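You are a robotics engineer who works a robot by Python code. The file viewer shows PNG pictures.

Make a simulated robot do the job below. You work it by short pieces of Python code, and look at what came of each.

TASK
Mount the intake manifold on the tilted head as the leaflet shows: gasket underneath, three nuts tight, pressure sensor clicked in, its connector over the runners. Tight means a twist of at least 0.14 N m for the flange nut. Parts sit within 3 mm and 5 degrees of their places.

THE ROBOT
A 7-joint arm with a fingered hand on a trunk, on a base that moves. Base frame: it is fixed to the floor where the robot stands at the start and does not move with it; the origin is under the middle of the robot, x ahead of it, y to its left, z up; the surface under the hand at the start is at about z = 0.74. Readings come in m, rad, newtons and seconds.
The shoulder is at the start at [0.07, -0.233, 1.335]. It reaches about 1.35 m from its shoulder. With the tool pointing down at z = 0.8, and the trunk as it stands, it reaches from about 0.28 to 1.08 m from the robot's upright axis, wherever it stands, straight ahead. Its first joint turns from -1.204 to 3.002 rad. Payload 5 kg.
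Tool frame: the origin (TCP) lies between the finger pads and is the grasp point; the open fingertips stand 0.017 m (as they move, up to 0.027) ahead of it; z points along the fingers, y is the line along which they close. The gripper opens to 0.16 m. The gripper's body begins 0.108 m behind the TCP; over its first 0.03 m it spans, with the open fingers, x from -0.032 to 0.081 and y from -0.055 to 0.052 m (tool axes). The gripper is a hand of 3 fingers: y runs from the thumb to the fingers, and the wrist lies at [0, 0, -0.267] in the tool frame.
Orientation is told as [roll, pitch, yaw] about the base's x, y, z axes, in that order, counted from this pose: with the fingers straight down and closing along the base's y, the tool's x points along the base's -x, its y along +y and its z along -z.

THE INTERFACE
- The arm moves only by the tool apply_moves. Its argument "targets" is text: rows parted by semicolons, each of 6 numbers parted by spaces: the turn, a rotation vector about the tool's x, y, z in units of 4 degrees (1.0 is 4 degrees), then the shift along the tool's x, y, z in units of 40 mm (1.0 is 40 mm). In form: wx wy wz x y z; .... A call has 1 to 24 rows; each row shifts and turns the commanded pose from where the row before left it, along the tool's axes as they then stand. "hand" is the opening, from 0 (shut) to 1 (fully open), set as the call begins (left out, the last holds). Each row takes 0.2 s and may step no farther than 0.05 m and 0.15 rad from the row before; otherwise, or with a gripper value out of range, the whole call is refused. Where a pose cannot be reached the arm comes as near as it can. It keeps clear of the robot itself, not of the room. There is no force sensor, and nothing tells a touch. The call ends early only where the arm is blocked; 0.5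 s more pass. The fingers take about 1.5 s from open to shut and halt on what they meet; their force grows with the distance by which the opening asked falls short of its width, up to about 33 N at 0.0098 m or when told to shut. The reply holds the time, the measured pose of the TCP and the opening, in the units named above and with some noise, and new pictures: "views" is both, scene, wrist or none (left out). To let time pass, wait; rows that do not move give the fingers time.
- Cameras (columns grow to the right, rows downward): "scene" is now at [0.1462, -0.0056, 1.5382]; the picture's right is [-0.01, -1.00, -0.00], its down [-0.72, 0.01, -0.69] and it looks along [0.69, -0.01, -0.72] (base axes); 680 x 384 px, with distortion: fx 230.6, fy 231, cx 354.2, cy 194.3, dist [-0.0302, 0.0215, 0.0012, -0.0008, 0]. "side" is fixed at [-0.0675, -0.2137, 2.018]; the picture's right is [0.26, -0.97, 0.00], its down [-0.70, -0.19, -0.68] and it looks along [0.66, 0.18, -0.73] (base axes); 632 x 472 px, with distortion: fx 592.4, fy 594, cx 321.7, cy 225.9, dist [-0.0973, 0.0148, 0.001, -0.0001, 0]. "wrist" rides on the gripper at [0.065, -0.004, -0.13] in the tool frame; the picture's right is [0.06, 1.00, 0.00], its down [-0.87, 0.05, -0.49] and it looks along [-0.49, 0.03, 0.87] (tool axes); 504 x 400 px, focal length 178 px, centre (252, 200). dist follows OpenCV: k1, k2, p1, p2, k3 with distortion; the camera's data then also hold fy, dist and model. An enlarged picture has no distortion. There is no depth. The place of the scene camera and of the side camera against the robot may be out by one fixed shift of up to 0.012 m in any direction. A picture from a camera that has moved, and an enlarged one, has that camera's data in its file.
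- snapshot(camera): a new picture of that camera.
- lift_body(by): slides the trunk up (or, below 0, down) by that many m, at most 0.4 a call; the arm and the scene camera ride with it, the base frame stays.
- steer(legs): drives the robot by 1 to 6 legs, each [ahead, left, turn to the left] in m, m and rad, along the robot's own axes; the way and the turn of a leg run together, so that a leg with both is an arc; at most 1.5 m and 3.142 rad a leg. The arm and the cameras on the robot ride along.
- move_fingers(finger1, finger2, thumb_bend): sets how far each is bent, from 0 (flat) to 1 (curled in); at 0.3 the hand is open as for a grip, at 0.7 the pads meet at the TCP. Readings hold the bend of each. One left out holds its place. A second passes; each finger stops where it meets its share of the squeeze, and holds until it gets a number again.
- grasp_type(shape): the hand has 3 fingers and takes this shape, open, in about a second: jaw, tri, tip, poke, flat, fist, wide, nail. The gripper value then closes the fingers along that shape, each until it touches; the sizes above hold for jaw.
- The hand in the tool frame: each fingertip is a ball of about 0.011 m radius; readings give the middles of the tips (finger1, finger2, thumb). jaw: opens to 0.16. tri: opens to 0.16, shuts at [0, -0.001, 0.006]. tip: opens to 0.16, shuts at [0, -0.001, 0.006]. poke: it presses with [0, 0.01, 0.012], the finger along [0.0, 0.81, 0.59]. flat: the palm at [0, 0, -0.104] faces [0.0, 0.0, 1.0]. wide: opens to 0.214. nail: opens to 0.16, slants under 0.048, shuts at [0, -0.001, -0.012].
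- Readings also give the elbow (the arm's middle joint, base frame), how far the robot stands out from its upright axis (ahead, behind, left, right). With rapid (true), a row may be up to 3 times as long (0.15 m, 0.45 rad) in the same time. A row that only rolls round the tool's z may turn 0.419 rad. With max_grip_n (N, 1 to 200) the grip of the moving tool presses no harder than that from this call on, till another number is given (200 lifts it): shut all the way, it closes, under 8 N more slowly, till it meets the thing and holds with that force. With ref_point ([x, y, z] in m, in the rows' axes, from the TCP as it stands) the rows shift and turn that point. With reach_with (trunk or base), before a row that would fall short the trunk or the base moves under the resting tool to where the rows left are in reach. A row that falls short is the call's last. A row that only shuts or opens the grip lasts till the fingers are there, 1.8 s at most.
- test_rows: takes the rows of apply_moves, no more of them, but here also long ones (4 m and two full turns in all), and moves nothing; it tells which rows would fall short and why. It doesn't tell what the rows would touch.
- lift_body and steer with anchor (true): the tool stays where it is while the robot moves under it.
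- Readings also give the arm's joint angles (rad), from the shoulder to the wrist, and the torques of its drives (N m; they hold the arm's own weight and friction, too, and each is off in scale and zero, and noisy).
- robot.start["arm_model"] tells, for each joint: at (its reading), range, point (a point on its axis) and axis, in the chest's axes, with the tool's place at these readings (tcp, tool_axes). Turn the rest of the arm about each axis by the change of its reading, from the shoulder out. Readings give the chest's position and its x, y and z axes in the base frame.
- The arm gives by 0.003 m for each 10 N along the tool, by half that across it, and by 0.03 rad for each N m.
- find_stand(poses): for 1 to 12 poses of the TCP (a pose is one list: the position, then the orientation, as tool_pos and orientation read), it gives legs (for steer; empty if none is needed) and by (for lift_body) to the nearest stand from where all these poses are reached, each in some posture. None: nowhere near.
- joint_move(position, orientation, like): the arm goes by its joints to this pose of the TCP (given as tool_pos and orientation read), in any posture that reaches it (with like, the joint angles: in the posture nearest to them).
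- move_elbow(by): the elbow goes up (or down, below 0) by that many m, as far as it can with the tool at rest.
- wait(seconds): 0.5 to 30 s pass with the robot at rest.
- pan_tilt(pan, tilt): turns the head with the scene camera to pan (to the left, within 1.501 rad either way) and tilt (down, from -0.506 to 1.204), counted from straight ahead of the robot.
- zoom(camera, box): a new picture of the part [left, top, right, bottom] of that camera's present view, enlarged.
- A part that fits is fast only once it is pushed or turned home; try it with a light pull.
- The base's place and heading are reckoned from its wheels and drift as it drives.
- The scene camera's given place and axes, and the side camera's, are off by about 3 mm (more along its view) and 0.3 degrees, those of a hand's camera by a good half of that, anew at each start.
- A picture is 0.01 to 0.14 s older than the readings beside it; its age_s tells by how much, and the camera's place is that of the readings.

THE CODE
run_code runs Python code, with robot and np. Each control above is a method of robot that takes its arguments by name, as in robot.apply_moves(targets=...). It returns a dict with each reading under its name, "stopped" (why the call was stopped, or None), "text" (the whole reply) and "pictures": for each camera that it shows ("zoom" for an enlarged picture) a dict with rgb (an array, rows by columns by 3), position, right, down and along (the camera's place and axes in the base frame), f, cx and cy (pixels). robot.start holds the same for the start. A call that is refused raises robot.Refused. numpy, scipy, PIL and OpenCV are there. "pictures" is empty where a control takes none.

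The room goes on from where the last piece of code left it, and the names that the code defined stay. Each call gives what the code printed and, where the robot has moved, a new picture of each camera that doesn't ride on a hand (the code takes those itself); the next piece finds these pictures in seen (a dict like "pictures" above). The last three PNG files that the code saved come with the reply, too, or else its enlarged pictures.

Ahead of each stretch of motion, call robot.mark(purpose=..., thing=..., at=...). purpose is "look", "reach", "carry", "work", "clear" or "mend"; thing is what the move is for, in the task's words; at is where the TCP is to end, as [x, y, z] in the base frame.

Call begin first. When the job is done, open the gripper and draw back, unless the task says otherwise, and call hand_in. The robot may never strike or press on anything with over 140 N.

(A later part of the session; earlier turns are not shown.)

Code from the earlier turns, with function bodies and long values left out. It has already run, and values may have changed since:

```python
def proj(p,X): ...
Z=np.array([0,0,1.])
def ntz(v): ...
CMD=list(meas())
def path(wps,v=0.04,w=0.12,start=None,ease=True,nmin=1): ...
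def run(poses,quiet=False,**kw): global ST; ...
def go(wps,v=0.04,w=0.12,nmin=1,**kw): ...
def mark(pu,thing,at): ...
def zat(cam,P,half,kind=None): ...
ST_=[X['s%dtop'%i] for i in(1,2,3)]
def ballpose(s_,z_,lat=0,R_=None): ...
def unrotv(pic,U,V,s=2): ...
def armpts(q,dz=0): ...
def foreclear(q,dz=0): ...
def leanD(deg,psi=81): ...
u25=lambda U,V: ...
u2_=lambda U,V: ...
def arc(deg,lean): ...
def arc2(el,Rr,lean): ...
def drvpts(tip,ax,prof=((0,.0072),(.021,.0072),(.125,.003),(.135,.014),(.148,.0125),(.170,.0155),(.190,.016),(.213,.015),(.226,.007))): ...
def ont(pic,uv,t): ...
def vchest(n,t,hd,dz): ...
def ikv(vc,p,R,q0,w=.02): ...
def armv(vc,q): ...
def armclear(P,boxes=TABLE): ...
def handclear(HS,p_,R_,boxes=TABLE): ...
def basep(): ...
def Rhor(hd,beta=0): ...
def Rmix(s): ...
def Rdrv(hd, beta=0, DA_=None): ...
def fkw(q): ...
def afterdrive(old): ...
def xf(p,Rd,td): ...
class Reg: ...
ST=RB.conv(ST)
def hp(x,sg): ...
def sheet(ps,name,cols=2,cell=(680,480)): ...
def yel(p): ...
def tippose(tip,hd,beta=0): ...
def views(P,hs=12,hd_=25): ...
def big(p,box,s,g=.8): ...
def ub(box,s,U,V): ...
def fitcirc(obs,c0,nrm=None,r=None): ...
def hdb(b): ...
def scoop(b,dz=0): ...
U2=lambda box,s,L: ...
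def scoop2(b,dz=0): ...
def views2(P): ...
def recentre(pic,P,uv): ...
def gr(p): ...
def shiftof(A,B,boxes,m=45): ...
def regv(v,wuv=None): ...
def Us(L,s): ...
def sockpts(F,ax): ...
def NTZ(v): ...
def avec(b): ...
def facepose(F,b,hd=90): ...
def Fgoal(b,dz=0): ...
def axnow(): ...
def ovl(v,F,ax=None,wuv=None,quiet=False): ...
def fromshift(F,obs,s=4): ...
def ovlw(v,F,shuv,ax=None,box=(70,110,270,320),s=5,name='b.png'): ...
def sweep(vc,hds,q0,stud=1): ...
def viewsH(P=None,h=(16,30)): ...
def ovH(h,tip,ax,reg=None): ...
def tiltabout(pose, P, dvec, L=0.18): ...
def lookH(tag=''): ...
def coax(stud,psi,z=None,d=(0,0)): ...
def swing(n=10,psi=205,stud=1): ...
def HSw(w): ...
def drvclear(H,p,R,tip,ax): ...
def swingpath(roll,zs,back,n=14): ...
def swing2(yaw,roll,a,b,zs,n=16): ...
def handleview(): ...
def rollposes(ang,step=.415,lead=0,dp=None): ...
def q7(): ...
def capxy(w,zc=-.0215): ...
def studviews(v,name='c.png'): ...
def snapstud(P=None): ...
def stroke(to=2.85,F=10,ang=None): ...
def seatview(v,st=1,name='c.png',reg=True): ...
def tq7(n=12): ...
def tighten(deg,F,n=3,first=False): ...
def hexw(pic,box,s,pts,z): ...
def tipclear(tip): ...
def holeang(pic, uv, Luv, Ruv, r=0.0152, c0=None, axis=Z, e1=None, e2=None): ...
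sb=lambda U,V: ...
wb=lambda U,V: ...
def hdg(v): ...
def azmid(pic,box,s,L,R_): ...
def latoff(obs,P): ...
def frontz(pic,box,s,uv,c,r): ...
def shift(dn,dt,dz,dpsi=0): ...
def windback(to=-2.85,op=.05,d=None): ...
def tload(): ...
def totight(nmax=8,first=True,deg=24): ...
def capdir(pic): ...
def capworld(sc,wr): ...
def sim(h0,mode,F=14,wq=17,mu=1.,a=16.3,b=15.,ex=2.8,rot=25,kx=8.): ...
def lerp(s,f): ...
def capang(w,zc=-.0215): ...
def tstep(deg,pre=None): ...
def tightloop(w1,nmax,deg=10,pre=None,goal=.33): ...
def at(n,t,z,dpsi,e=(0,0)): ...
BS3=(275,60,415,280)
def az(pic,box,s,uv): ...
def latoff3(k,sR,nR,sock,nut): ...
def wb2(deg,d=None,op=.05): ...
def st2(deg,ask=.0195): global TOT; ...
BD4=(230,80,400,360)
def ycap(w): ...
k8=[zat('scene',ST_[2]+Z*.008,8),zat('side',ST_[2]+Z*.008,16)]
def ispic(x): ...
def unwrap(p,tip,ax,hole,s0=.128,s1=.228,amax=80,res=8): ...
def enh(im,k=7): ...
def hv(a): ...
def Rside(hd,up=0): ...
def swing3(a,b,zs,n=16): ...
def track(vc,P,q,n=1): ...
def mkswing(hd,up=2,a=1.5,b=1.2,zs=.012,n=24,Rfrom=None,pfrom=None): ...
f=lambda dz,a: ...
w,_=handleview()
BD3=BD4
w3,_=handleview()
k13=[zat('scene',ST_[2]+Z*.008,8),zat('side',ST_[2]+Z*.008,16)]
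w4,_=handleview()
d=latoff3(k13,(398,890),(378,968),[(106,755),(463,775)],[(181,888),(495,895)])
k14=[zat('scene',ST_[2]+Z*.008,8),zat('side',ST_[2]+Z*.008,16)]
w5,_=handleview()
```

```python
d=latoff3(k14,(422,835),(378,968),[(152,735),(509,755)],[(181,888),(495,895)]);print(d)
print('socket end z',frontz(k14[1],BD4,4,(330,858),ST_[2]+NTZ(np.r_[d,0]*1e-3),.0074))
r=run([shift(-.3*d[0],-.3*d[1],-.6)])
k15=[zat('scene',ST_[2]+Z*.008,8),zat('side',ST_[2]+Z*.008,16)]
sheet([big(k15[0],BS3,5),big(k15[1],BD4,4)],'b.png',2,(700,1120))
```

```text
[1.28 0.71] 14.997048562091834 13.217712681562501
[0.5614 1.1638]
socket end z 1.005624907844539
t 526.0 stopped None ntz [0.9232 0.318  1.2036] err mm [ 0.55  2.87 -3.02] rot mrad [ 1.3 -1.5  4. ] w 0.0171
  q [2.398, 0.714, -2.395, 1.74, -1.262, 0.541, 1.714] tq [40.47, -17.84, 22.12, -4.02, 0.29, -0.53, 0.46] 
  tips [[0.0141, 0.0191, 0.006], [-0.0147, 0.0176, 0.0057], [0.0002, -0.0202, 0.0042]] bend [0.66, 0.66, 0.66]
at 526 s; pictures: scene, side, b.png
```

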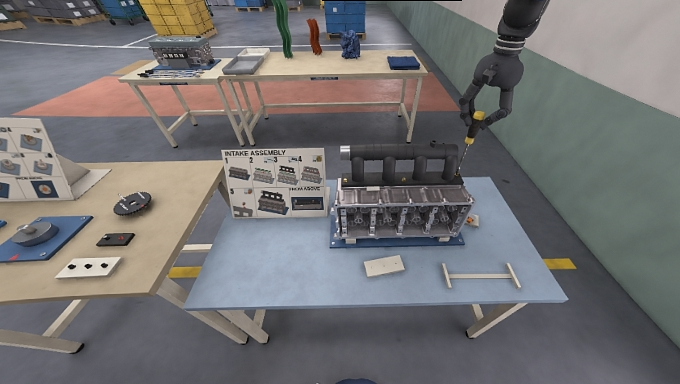

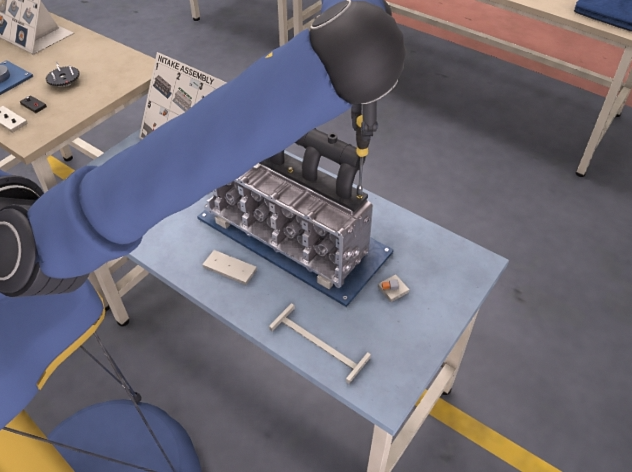

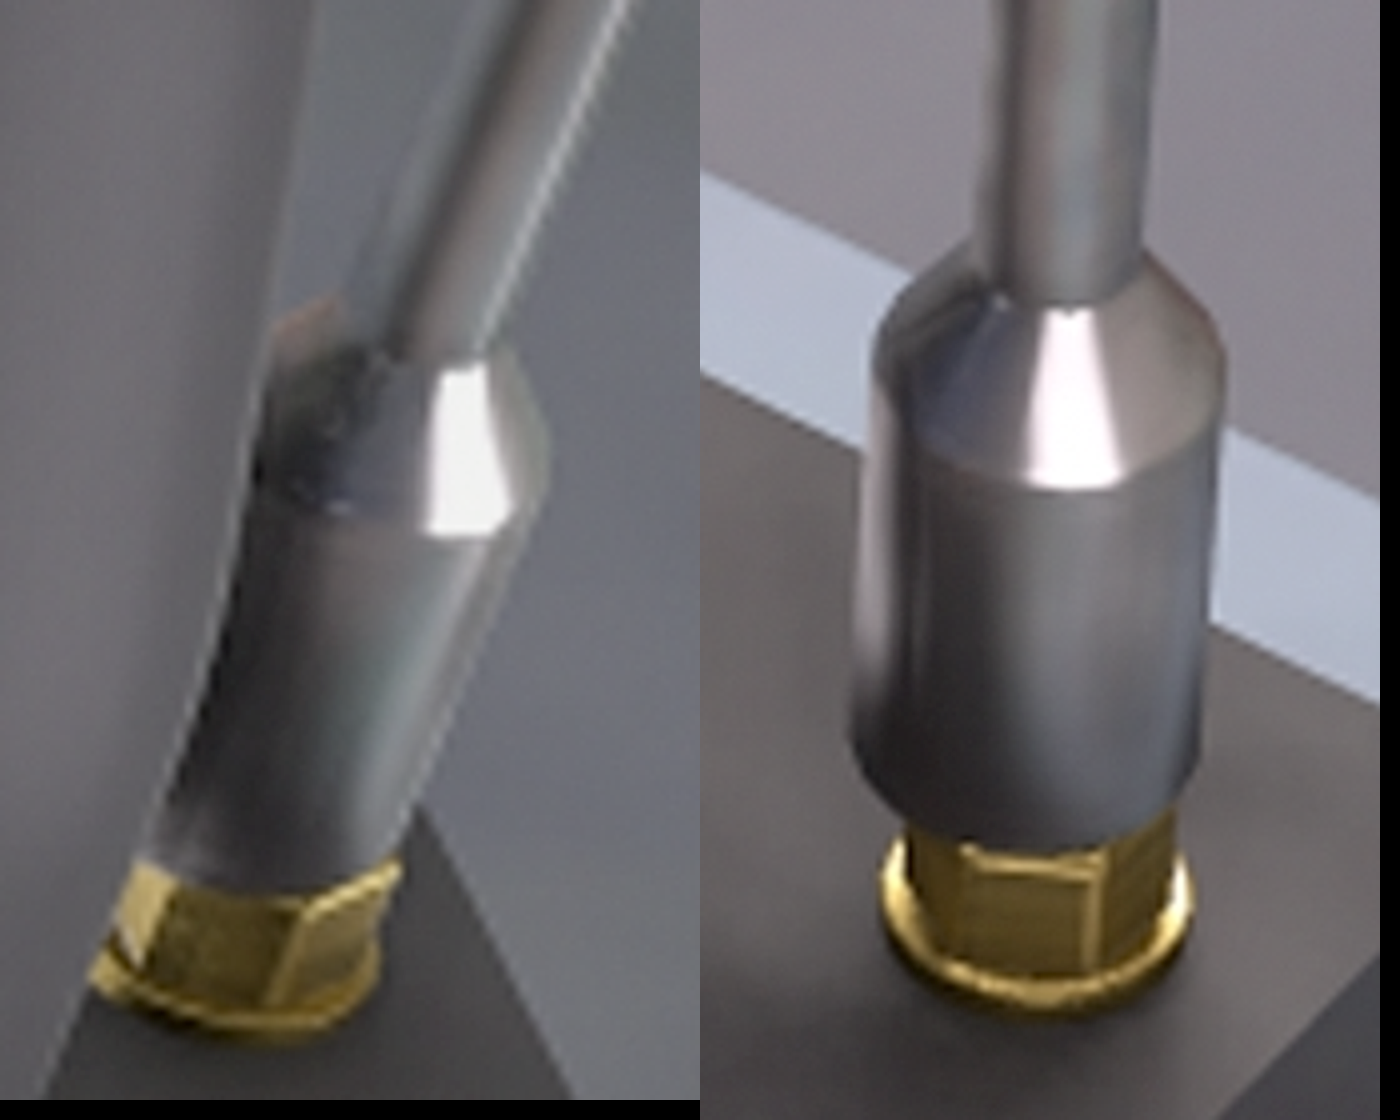

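```python
import inspect
print(BS3,BD3,BD4)
k=[zat('scene',ST_[2]+Z*.008,8),zat('side',ST_[2]+Z*.008,16)]
sheet([big(k[0],BS3,5),big(k[1],BD4,4)],'b.png',2,(700,1120))
```

```text
(275, 60, 415, 280) (230, 80, 400, 360) (230, 80, 400, 360)
at 526 s; pictures: b.png
```

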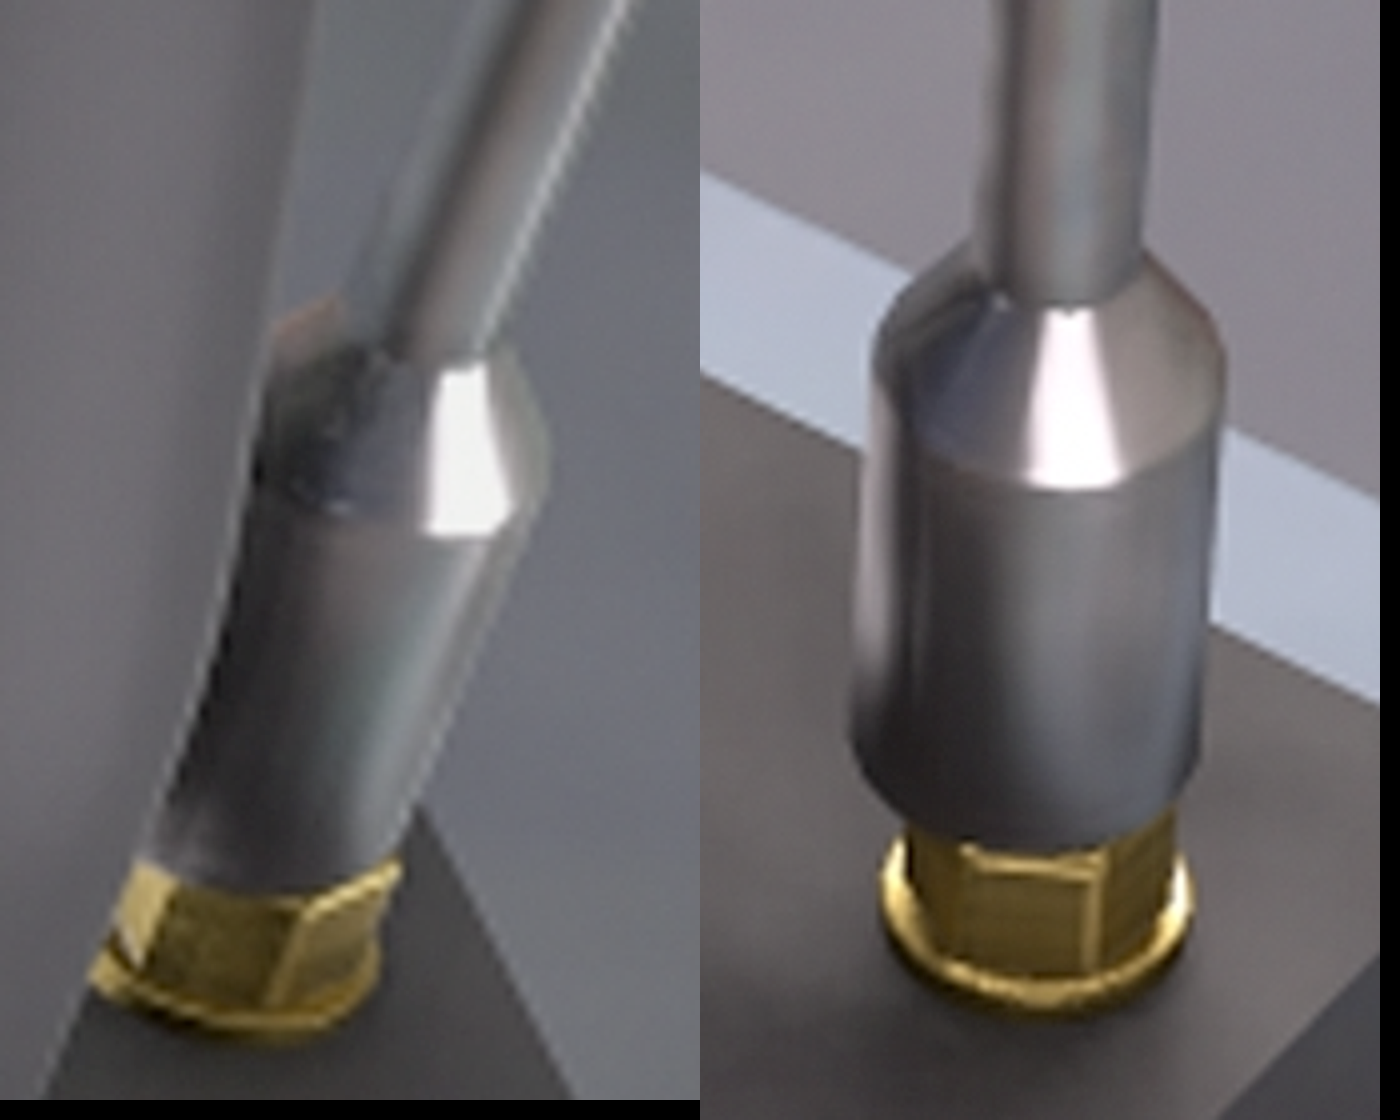

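```python
o=latoff3(k,(412,828),(381,968),((149,730),(503,750)),((181,888),(495,895)));print(o)
print(frontz(k[1],BD4,4,(322,846),ST_[2],.0074), frontz(k[0],BS3,5,(255,894),ST_[2],.0074))
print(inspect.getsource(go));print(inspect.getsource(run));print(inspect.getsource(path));print(ntz(CMD[0]),ST.keys())
```

```text
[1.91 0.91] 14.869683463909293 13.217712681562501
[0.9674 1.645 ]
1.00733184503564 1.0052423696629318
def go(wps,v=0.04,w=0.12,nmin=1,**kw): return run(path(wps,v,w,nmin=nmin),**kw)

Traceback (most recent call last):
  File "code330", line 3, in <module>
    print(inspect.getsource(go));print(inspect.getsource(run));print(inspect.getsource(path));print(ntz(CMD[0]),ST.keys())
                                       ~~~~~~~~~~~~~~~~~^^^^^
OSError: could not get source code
at 526 s; pictures: none, as the robot has not moved
```

```python
mark('work','nut driver',CMD[0]-Z*.008)
r=go([shift(-.85,-1.45,-.3)],v=.004)
k=[zat('scene',ST_[2]+Z*.008,8),zat('side',ST_[2]+Z*.008,16)]
sheet([big(k[0],BS3,5),big(k[1],BD4,4)],'b.png',2,(700,1120))
```

```text
t 526.7 stopped None ntz [0.9209 0.3147 1.2051] err mm [-0.92  1.06 -1.22] rot mrad [ 1.3 -1.5  4. ] w 0.0157
  q [2.4, 0.719, -2.396, 1.742, -1.264, 0.539, 1.71] tq [39.82, -18.78, 20.81, -4.01, 0.17, -0.53, 0.33] 
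  tips [[0.0155, 0.0183, 0.0061], [-0.0147, 0.0176, 0.0057], [0.0003, -0.0197, 0.0047]] bend [0.66, 0.66, 0.66]
at 527 s; pictures: scene, side, b.png
```

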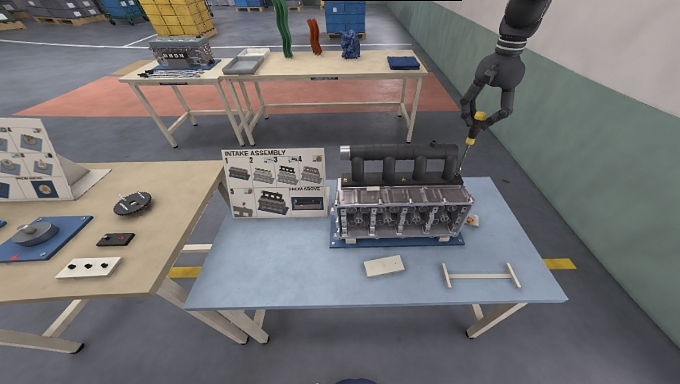

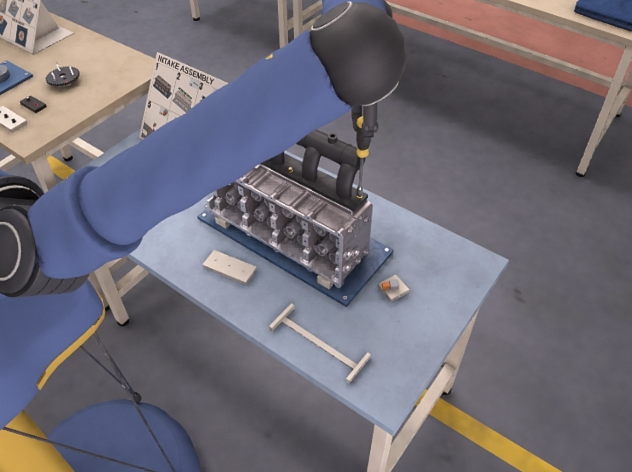

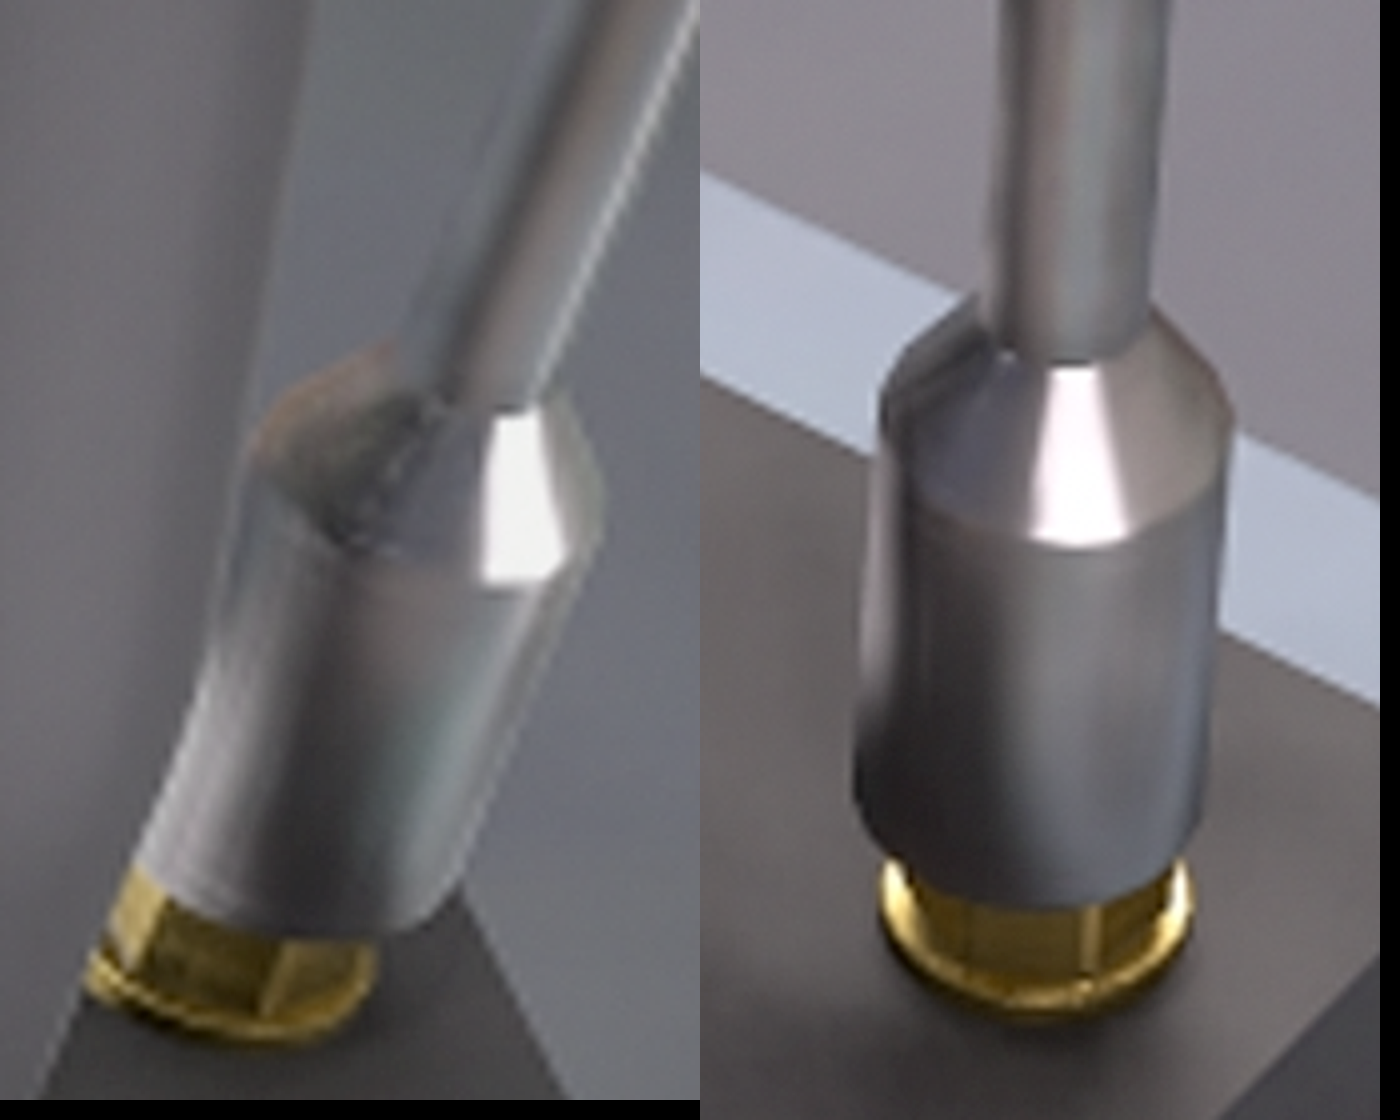

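```python
o=latoff3(k,(463,880),(381,968),((153,790),(507,800)),((181,888),(495,895)));print(o)
print(frontz(k[1],BD4,4,(330,908),ST_[2],.0074), frontz(k[0],BS3,5,(310,940),ST_[2],.0074))
hv_=handleview()
```

```text
[-0.95  0.59] 14.866384398419822 13.217712681562501
[-1.4763 -0.1987]
1.0037684914618539 1.0038412616242232
at 527 s; pictures: 1254_zoom.png
```

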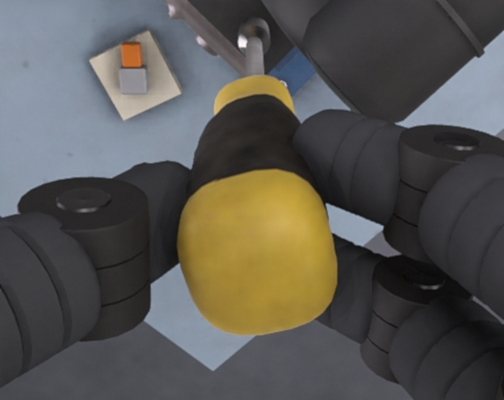

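```python
r=go([shift(.7,0,-.5)],v=.004)
k=[zat('scene',ST_[2]+Z*.008,8),zat('side',ST_[2]+Z*.008,16)]
sheet([big(k[0],BS3,5),big(k[1],BD4,4)],'b.png',2,(700,1120))
```

```text
t 527.4 stopped None ntz [0.9214 0.3148 1.205 ] err mm [-1.12  1.12 -0.82] rot mrad [ 1.3 -1.5  4. ] w 0.0169
  q [2.4, 0.717, -2.396, 1.74, -1.264, 0.539, 1.71] tq [39.87, -17.27, 20.84, -3.88, 0.34, -0.85, 0.48] 
  tips [[0.0143, 0.0184, 0.0069], [-0.0151, 0.0189, 0.0065], [0.0003, -0.0197, 0.0047]] bend [0.66, 0.66, 0.66]
at 527 s; pictures: scene, side, b.png
```

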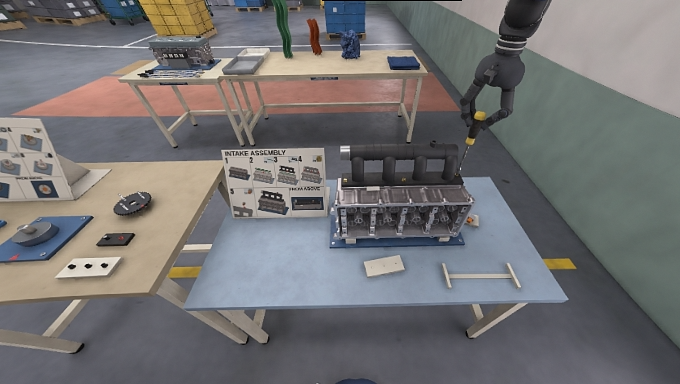

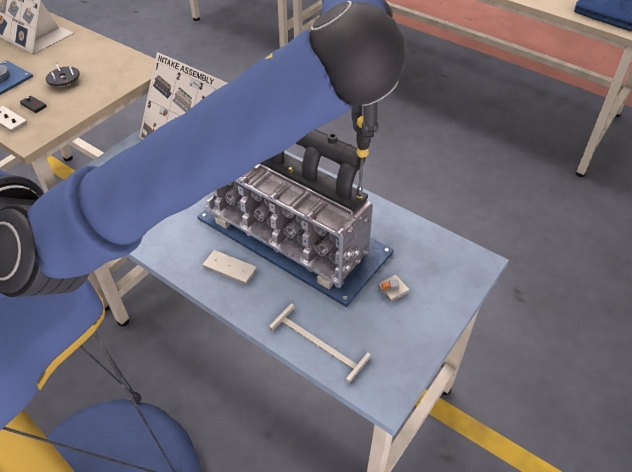

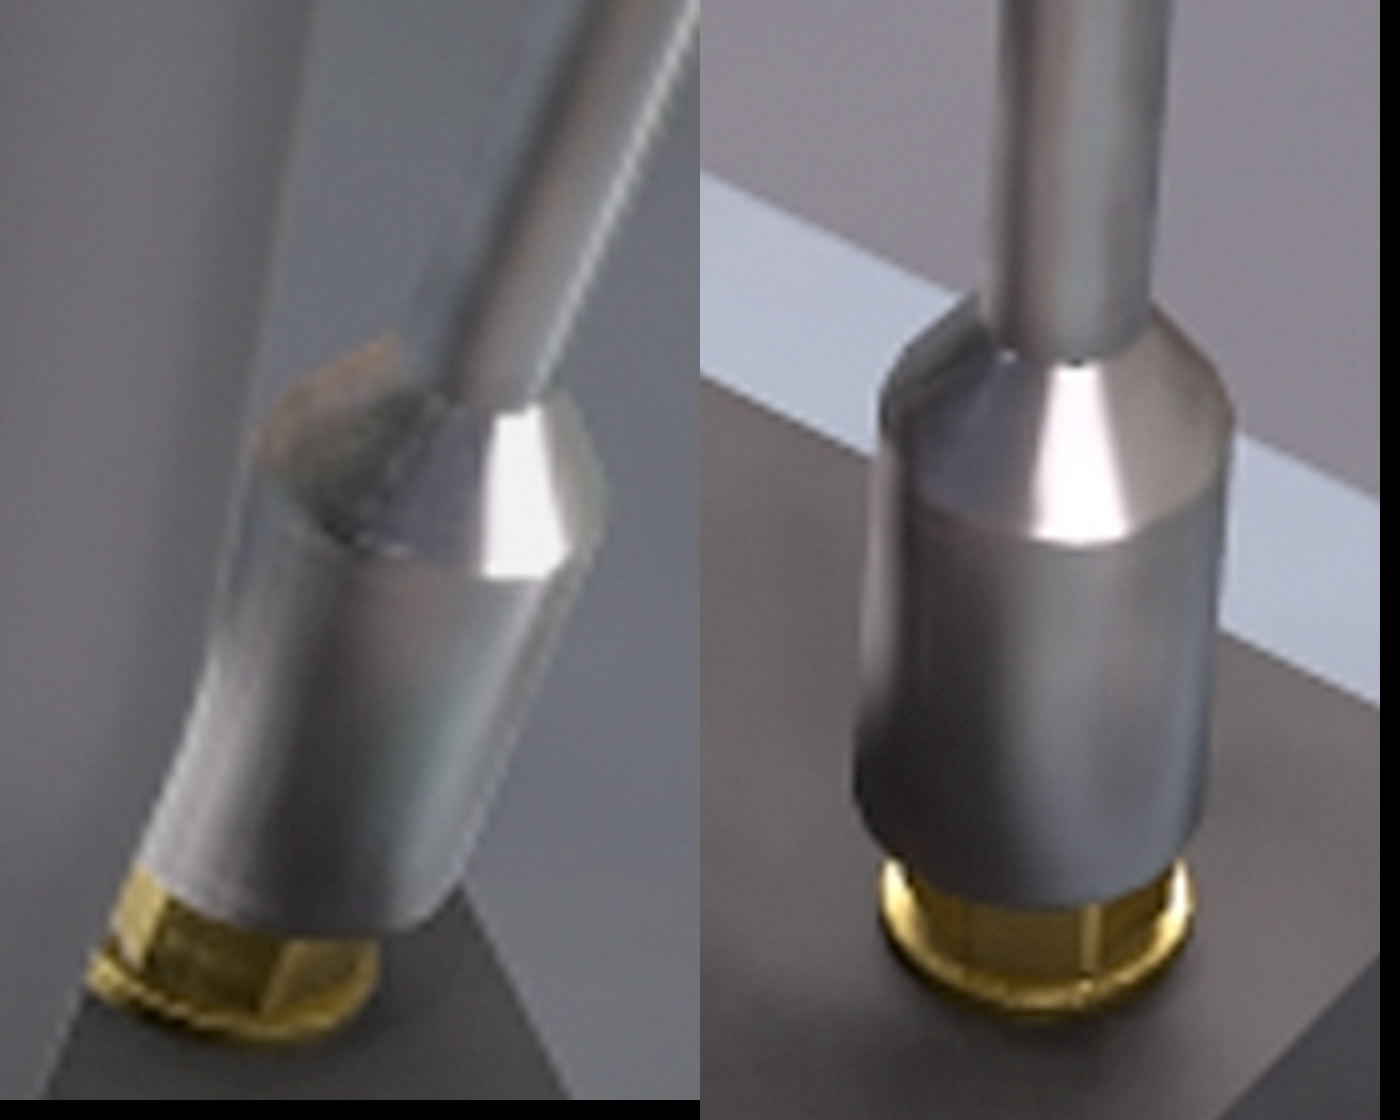

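```python
r=go([shift(.4,.1,1.2)],v=.004)
k=[zat('scene',ST_[2]+Z*.008,8),zat('side',ST_[2]+Z*.008,16)]
sheet([big(k[0],BS3,5),big(k[1],BD4,4)],'b.png',2,(700,1120))
```

```text
t 527.9 stopped None ntz [0.9234 0.316  1.2043] err mm [ 0.52  2.19 -2.72] rot mrad [ 1.3 -1.5  4. ] w 0.0165
  q [2.398, 0.716, -2.396, 1.737, -1.264, 0.541, 1.707] tq [39.85, -18.68, 20.67, -4.13, 0.13, -0.45, 0.29] 
  tips [[0.0143, 0.0184, 0.0069], [-0.0145, 0.0177, 0.0062], [0.0003, -0.0197, 0.0047]] bend [0.66, 0.66, 0.65]
at 528 s; pictures: scene, side, b.png
```

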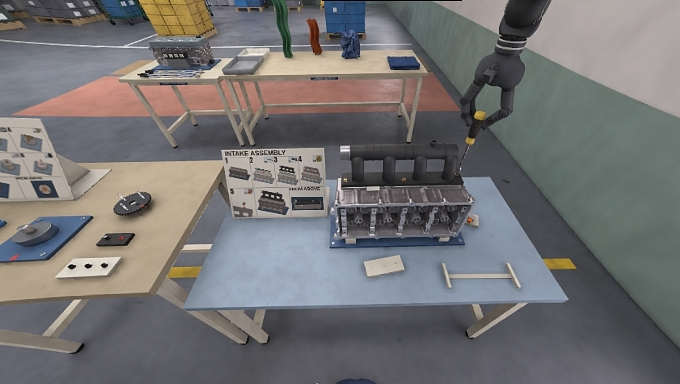

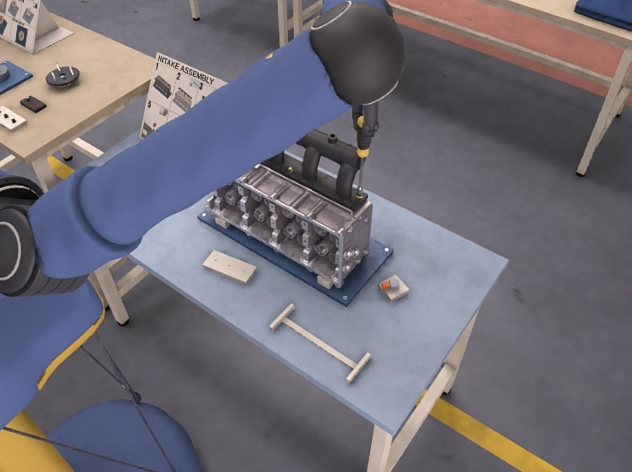

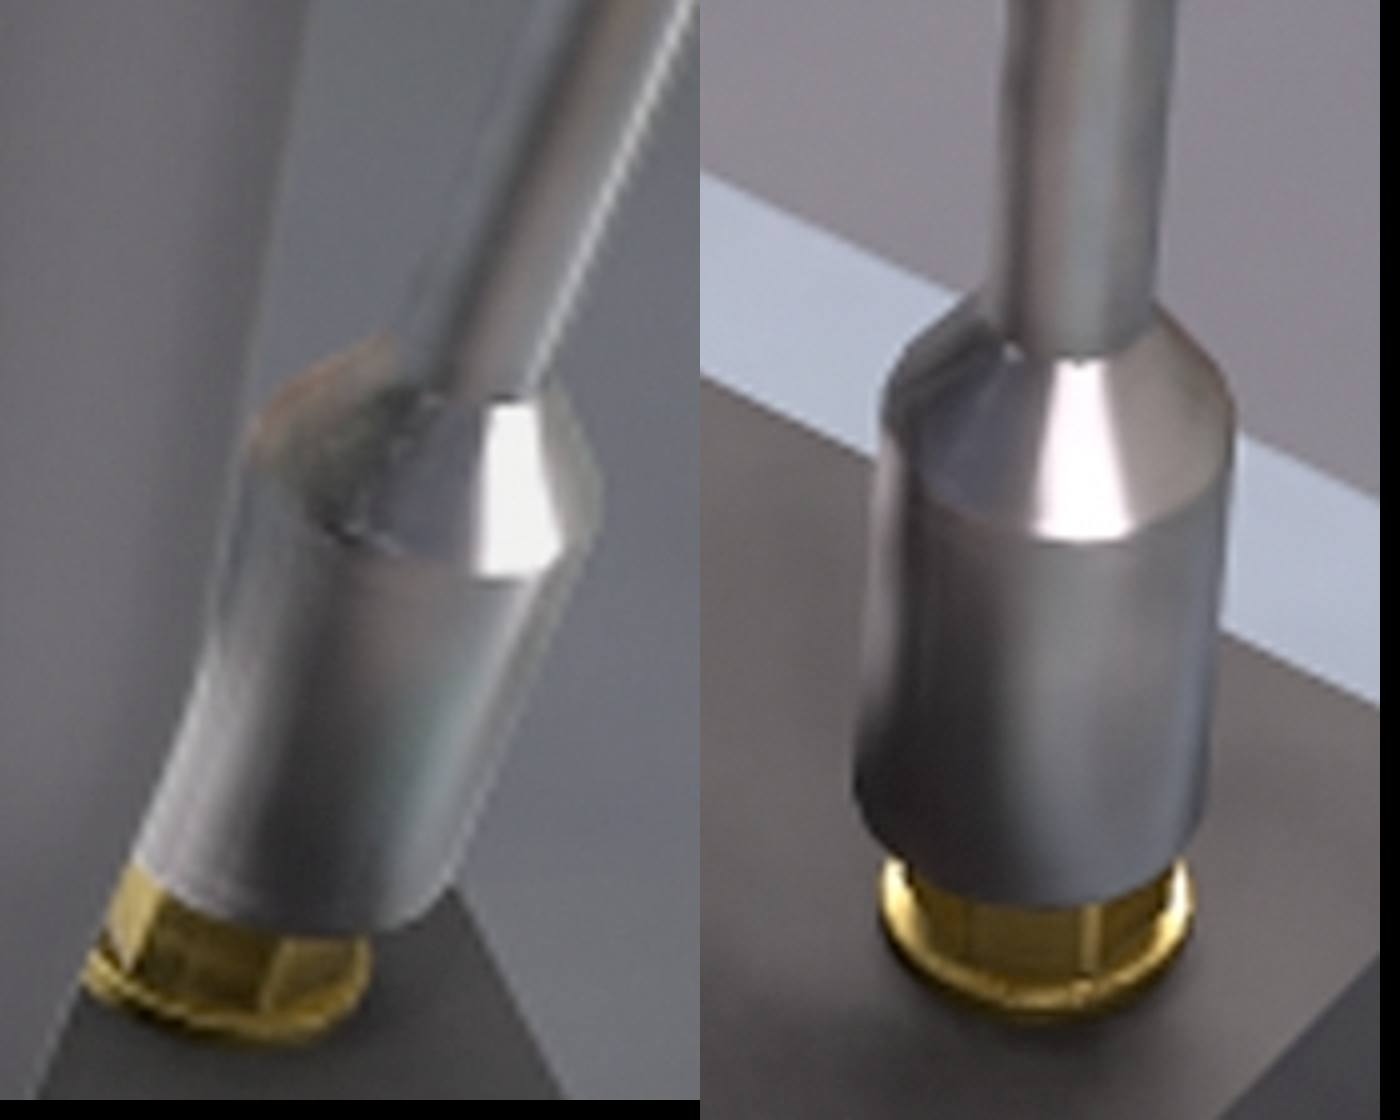

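```python
ks=[n for n in globals() if n.startswith('k') and n[1:].isdigit()];print(ks)
ims=[]
for n in ['k8','k9','k10','k11','k12']:
    if n in globals():
        try:
            kk=globals()[n];ims.append(big(kk[0],BS3,2.5) if False else big(kk[0],BS3,3))
        except Exception as e: print(n,e)
ims.append(big(k[0],BS3,3))
sheet(ims,'b.png',3,(420,660))
```

```text
['k1', 'k2', 'k3', 'k4', 'k5', 'k6', 'k7', 'k8', 'k9', 'k10', 'k11', 'k12', 'k13', 'k14', 'k15']
at 528 s; pictures: b.png
```

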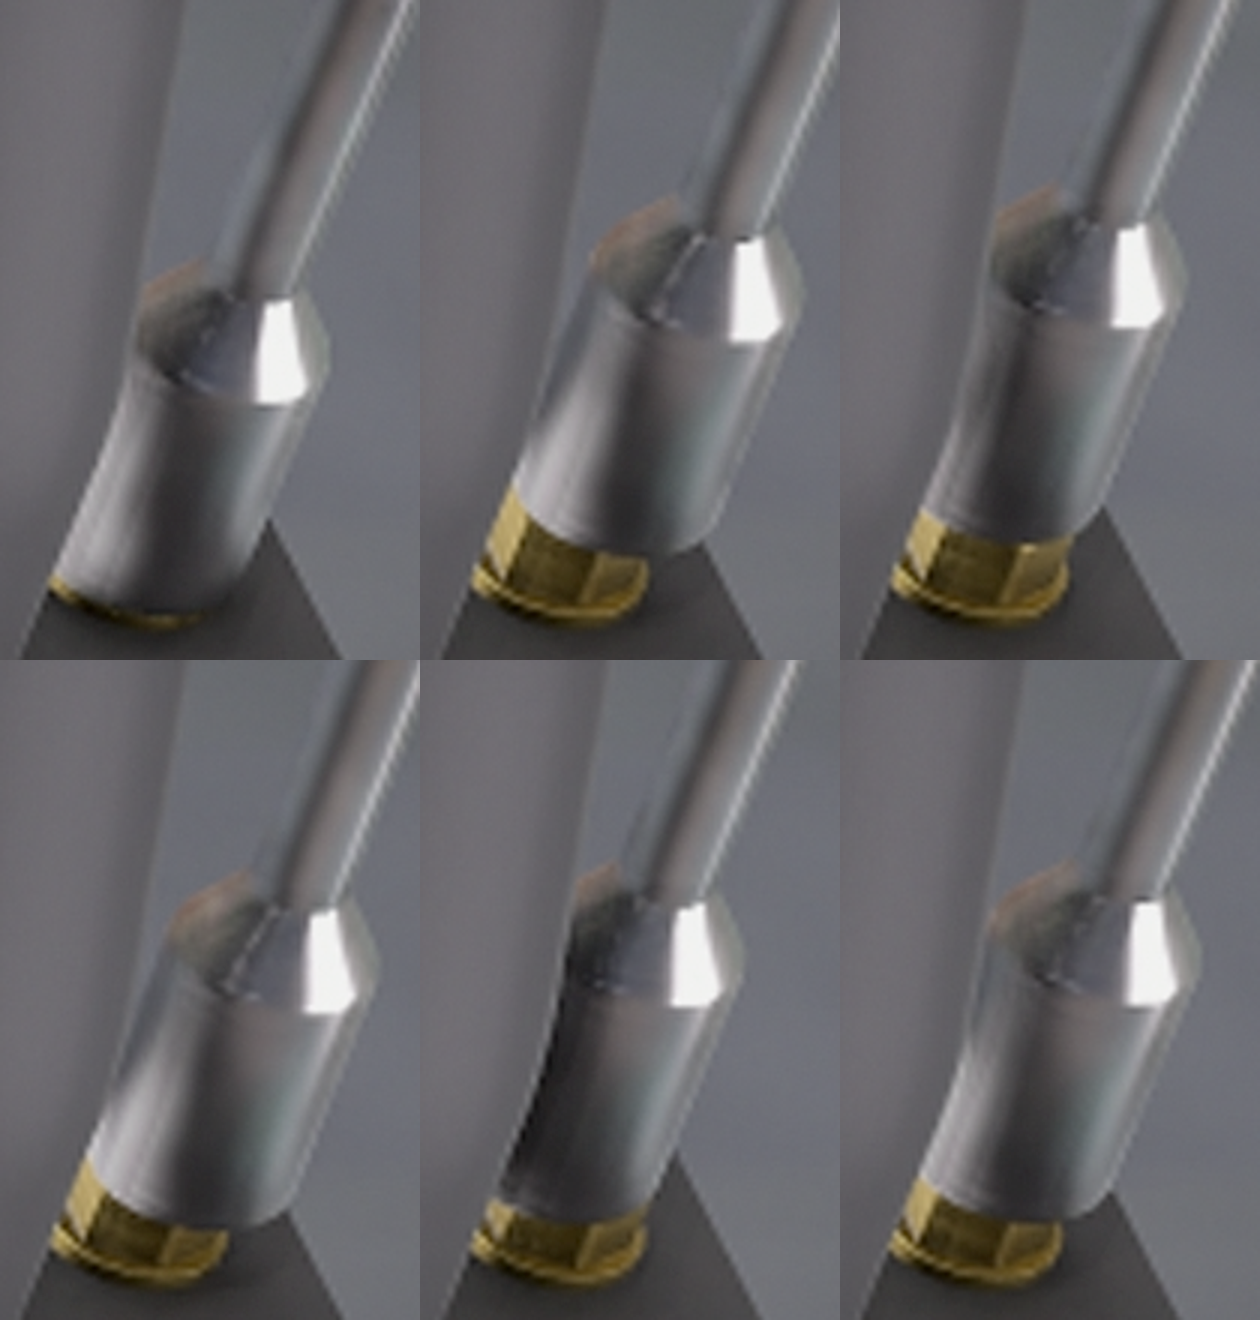

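```python
def ovl(pic,box,s,c,zs,r=.0074):
    im=big(pic,box,s);im=np.array(im).copy()
    import cv2
    for z in zs:
        pts=[proj(pic,np.array([c[0],c[1],z])+r*hv(a)) for a in range(0,360,10)]
        pts=np.array([[(p[0]-box[0]+.5)*s-.5,(p[1]-box[1]+.5)*s-.5] for p in pts])
        cv2.polylines(im,[np.round(pts).astype(np.int32)],True,(0,255,0),1)
    from PIL import Image
    return Image.fromarray(im)
print(type(big(k[0],BS3,5)))
sheet([big(k8[0],BS3,5),big(k8[1],BD4,4)],'b.png',2,(700,1120))
print(k8[1]['f'],k[1]['f'],k8[1]['along'],k[1]['along'])
```

```text
<class 'PIL.Image.Image'>
8652.8 8652.8 [ 0.658   0.1845 -0.73  ] [ 0.658   0.1845 -0.73  ]
at 528 s; pictures: b.png
```

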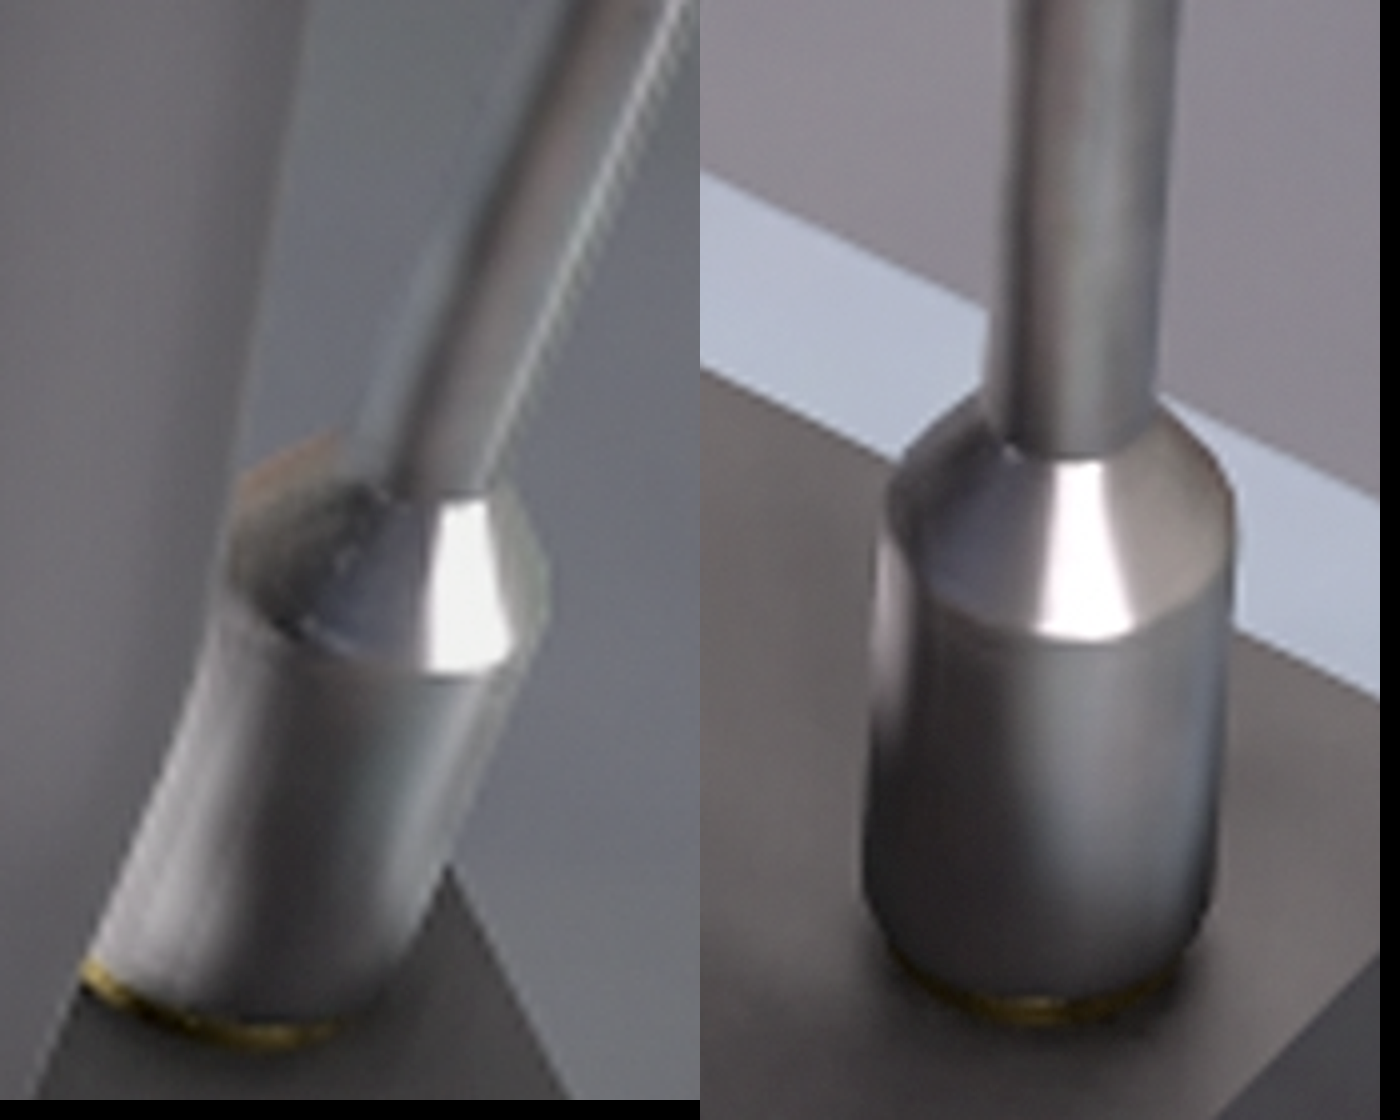

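```python
r=go([shift(0,-.1,1.2)],v=.004)
k=[zat('scene',ST_[2]+Z*.008,8),zat('side',ST_[2]+Z*.008,16)]
sheet([big(k[0],BS3,5),big(k[1],BD4,4)],'b.png',2,(700,1120))
```

```text
t 528.2 stopped None ntz [0.9233 0.316  1.2044] err mm [ 0.4   2.36 -3.82] rot mrad [ 1.3 -1.5  4. ] w 0.0165
  q [2.398, 0.716, -2.396, 1.737, -1.264, 0.539, 1.707] tq [39.68, -16.77, 20.41, -4.88, 0.32, -0.61, 0.4] 
  tips [[0.0143, 0.0184, 0.0069], [-0.0145, 0.0177, 0.0062], [0.0003, -0.0197, 0.0047]] bend [0.66, 0.66, 0.65]
at 528 s; pictures: scene, side, b.png
```

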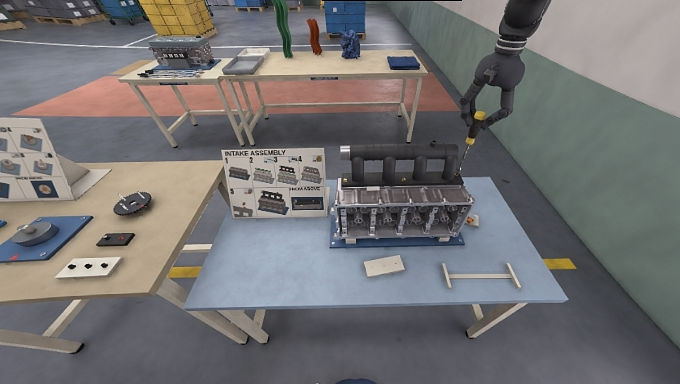

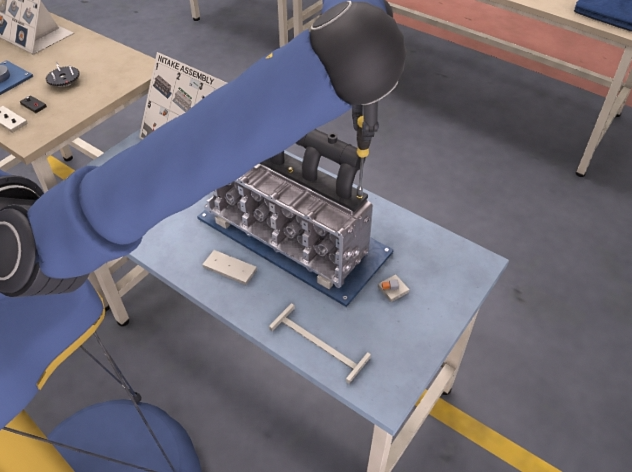

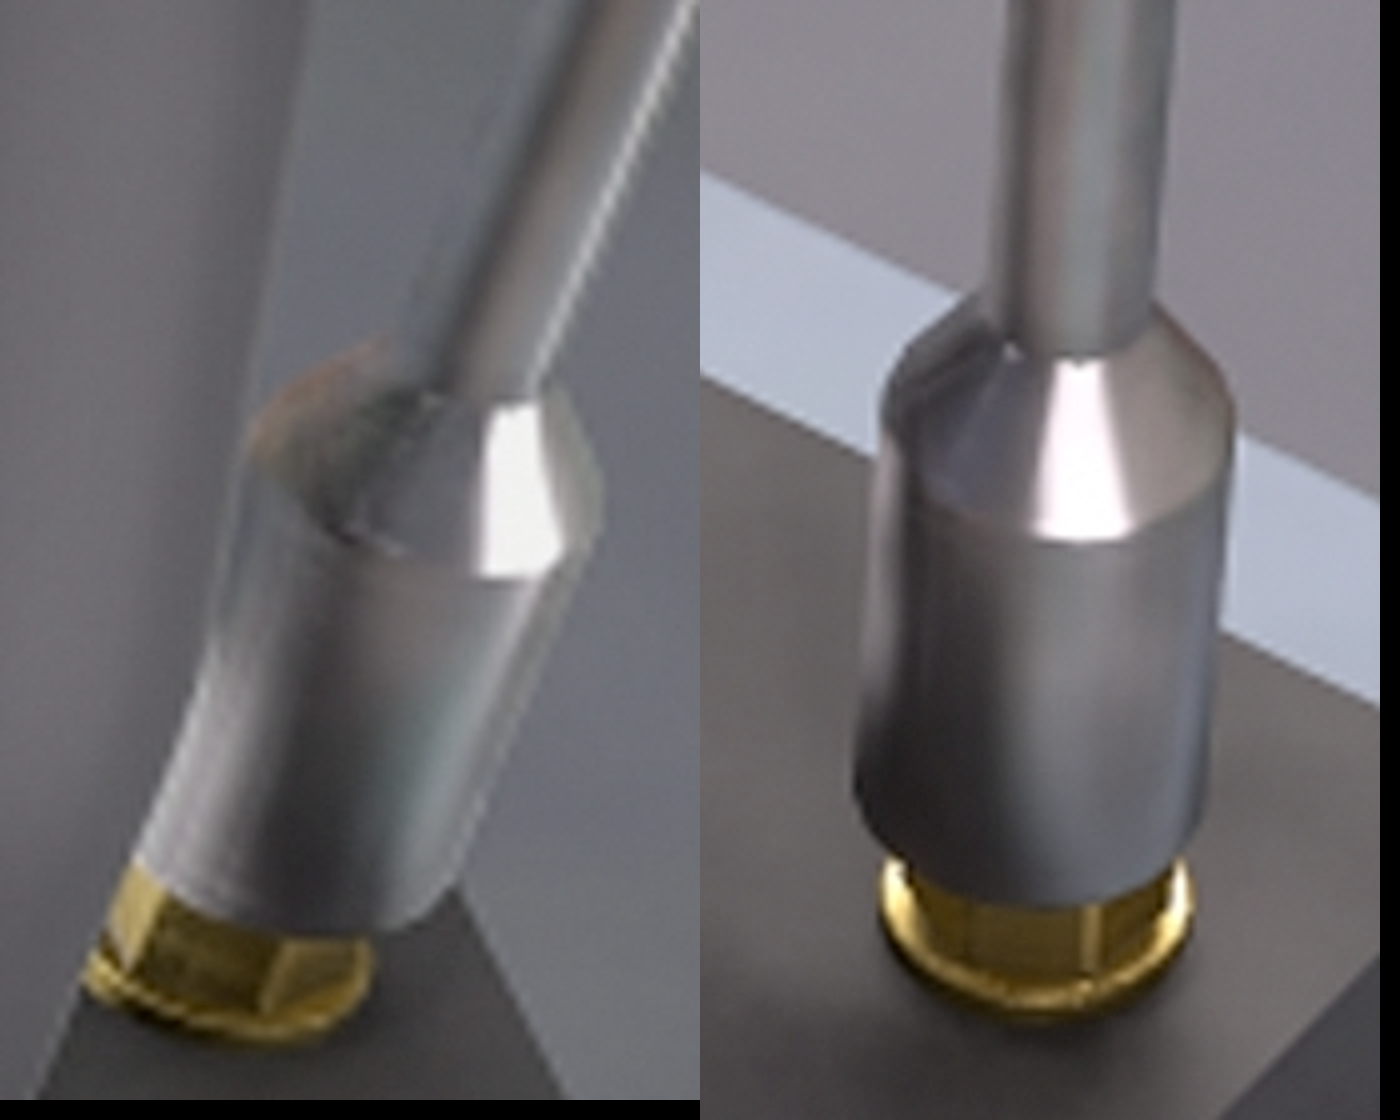

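```python
r=run([CMD.copy() if hasattr(CMD,'copy') else CMD]*3)
k=[zat('scene',ST_[2]+Z*.008,8),zat('side',ST_[2]+Z*.008,16)]
sheet([big(k[0],BS3,5),big(k[1],BD4,4)],'b.png',2,(700,1120))
```

```text
t 528.9 stopped None ntz [0.9233 0.316  1.2043] err mm [ 0.4   2.36 -3.92] rot mrad [ 1.3 -1.5  4. ] w 0.0165
  q [2.398, 0.716, -2.396, 1.737, -1.264, 0.539, 1.707] tq [40.27, -18.24, 20.51, -3.75, 0.2, -0.62, 0.4] 
  tips [[0.0143, 0.0184, 0.0069], [-0.0145, 0.0177, 0.0062], [0.0003, -0.0197, 0.0047]] bend [0.66, 0.66, 0.65]
at 529 s; pictures: scene, side, b.png
```

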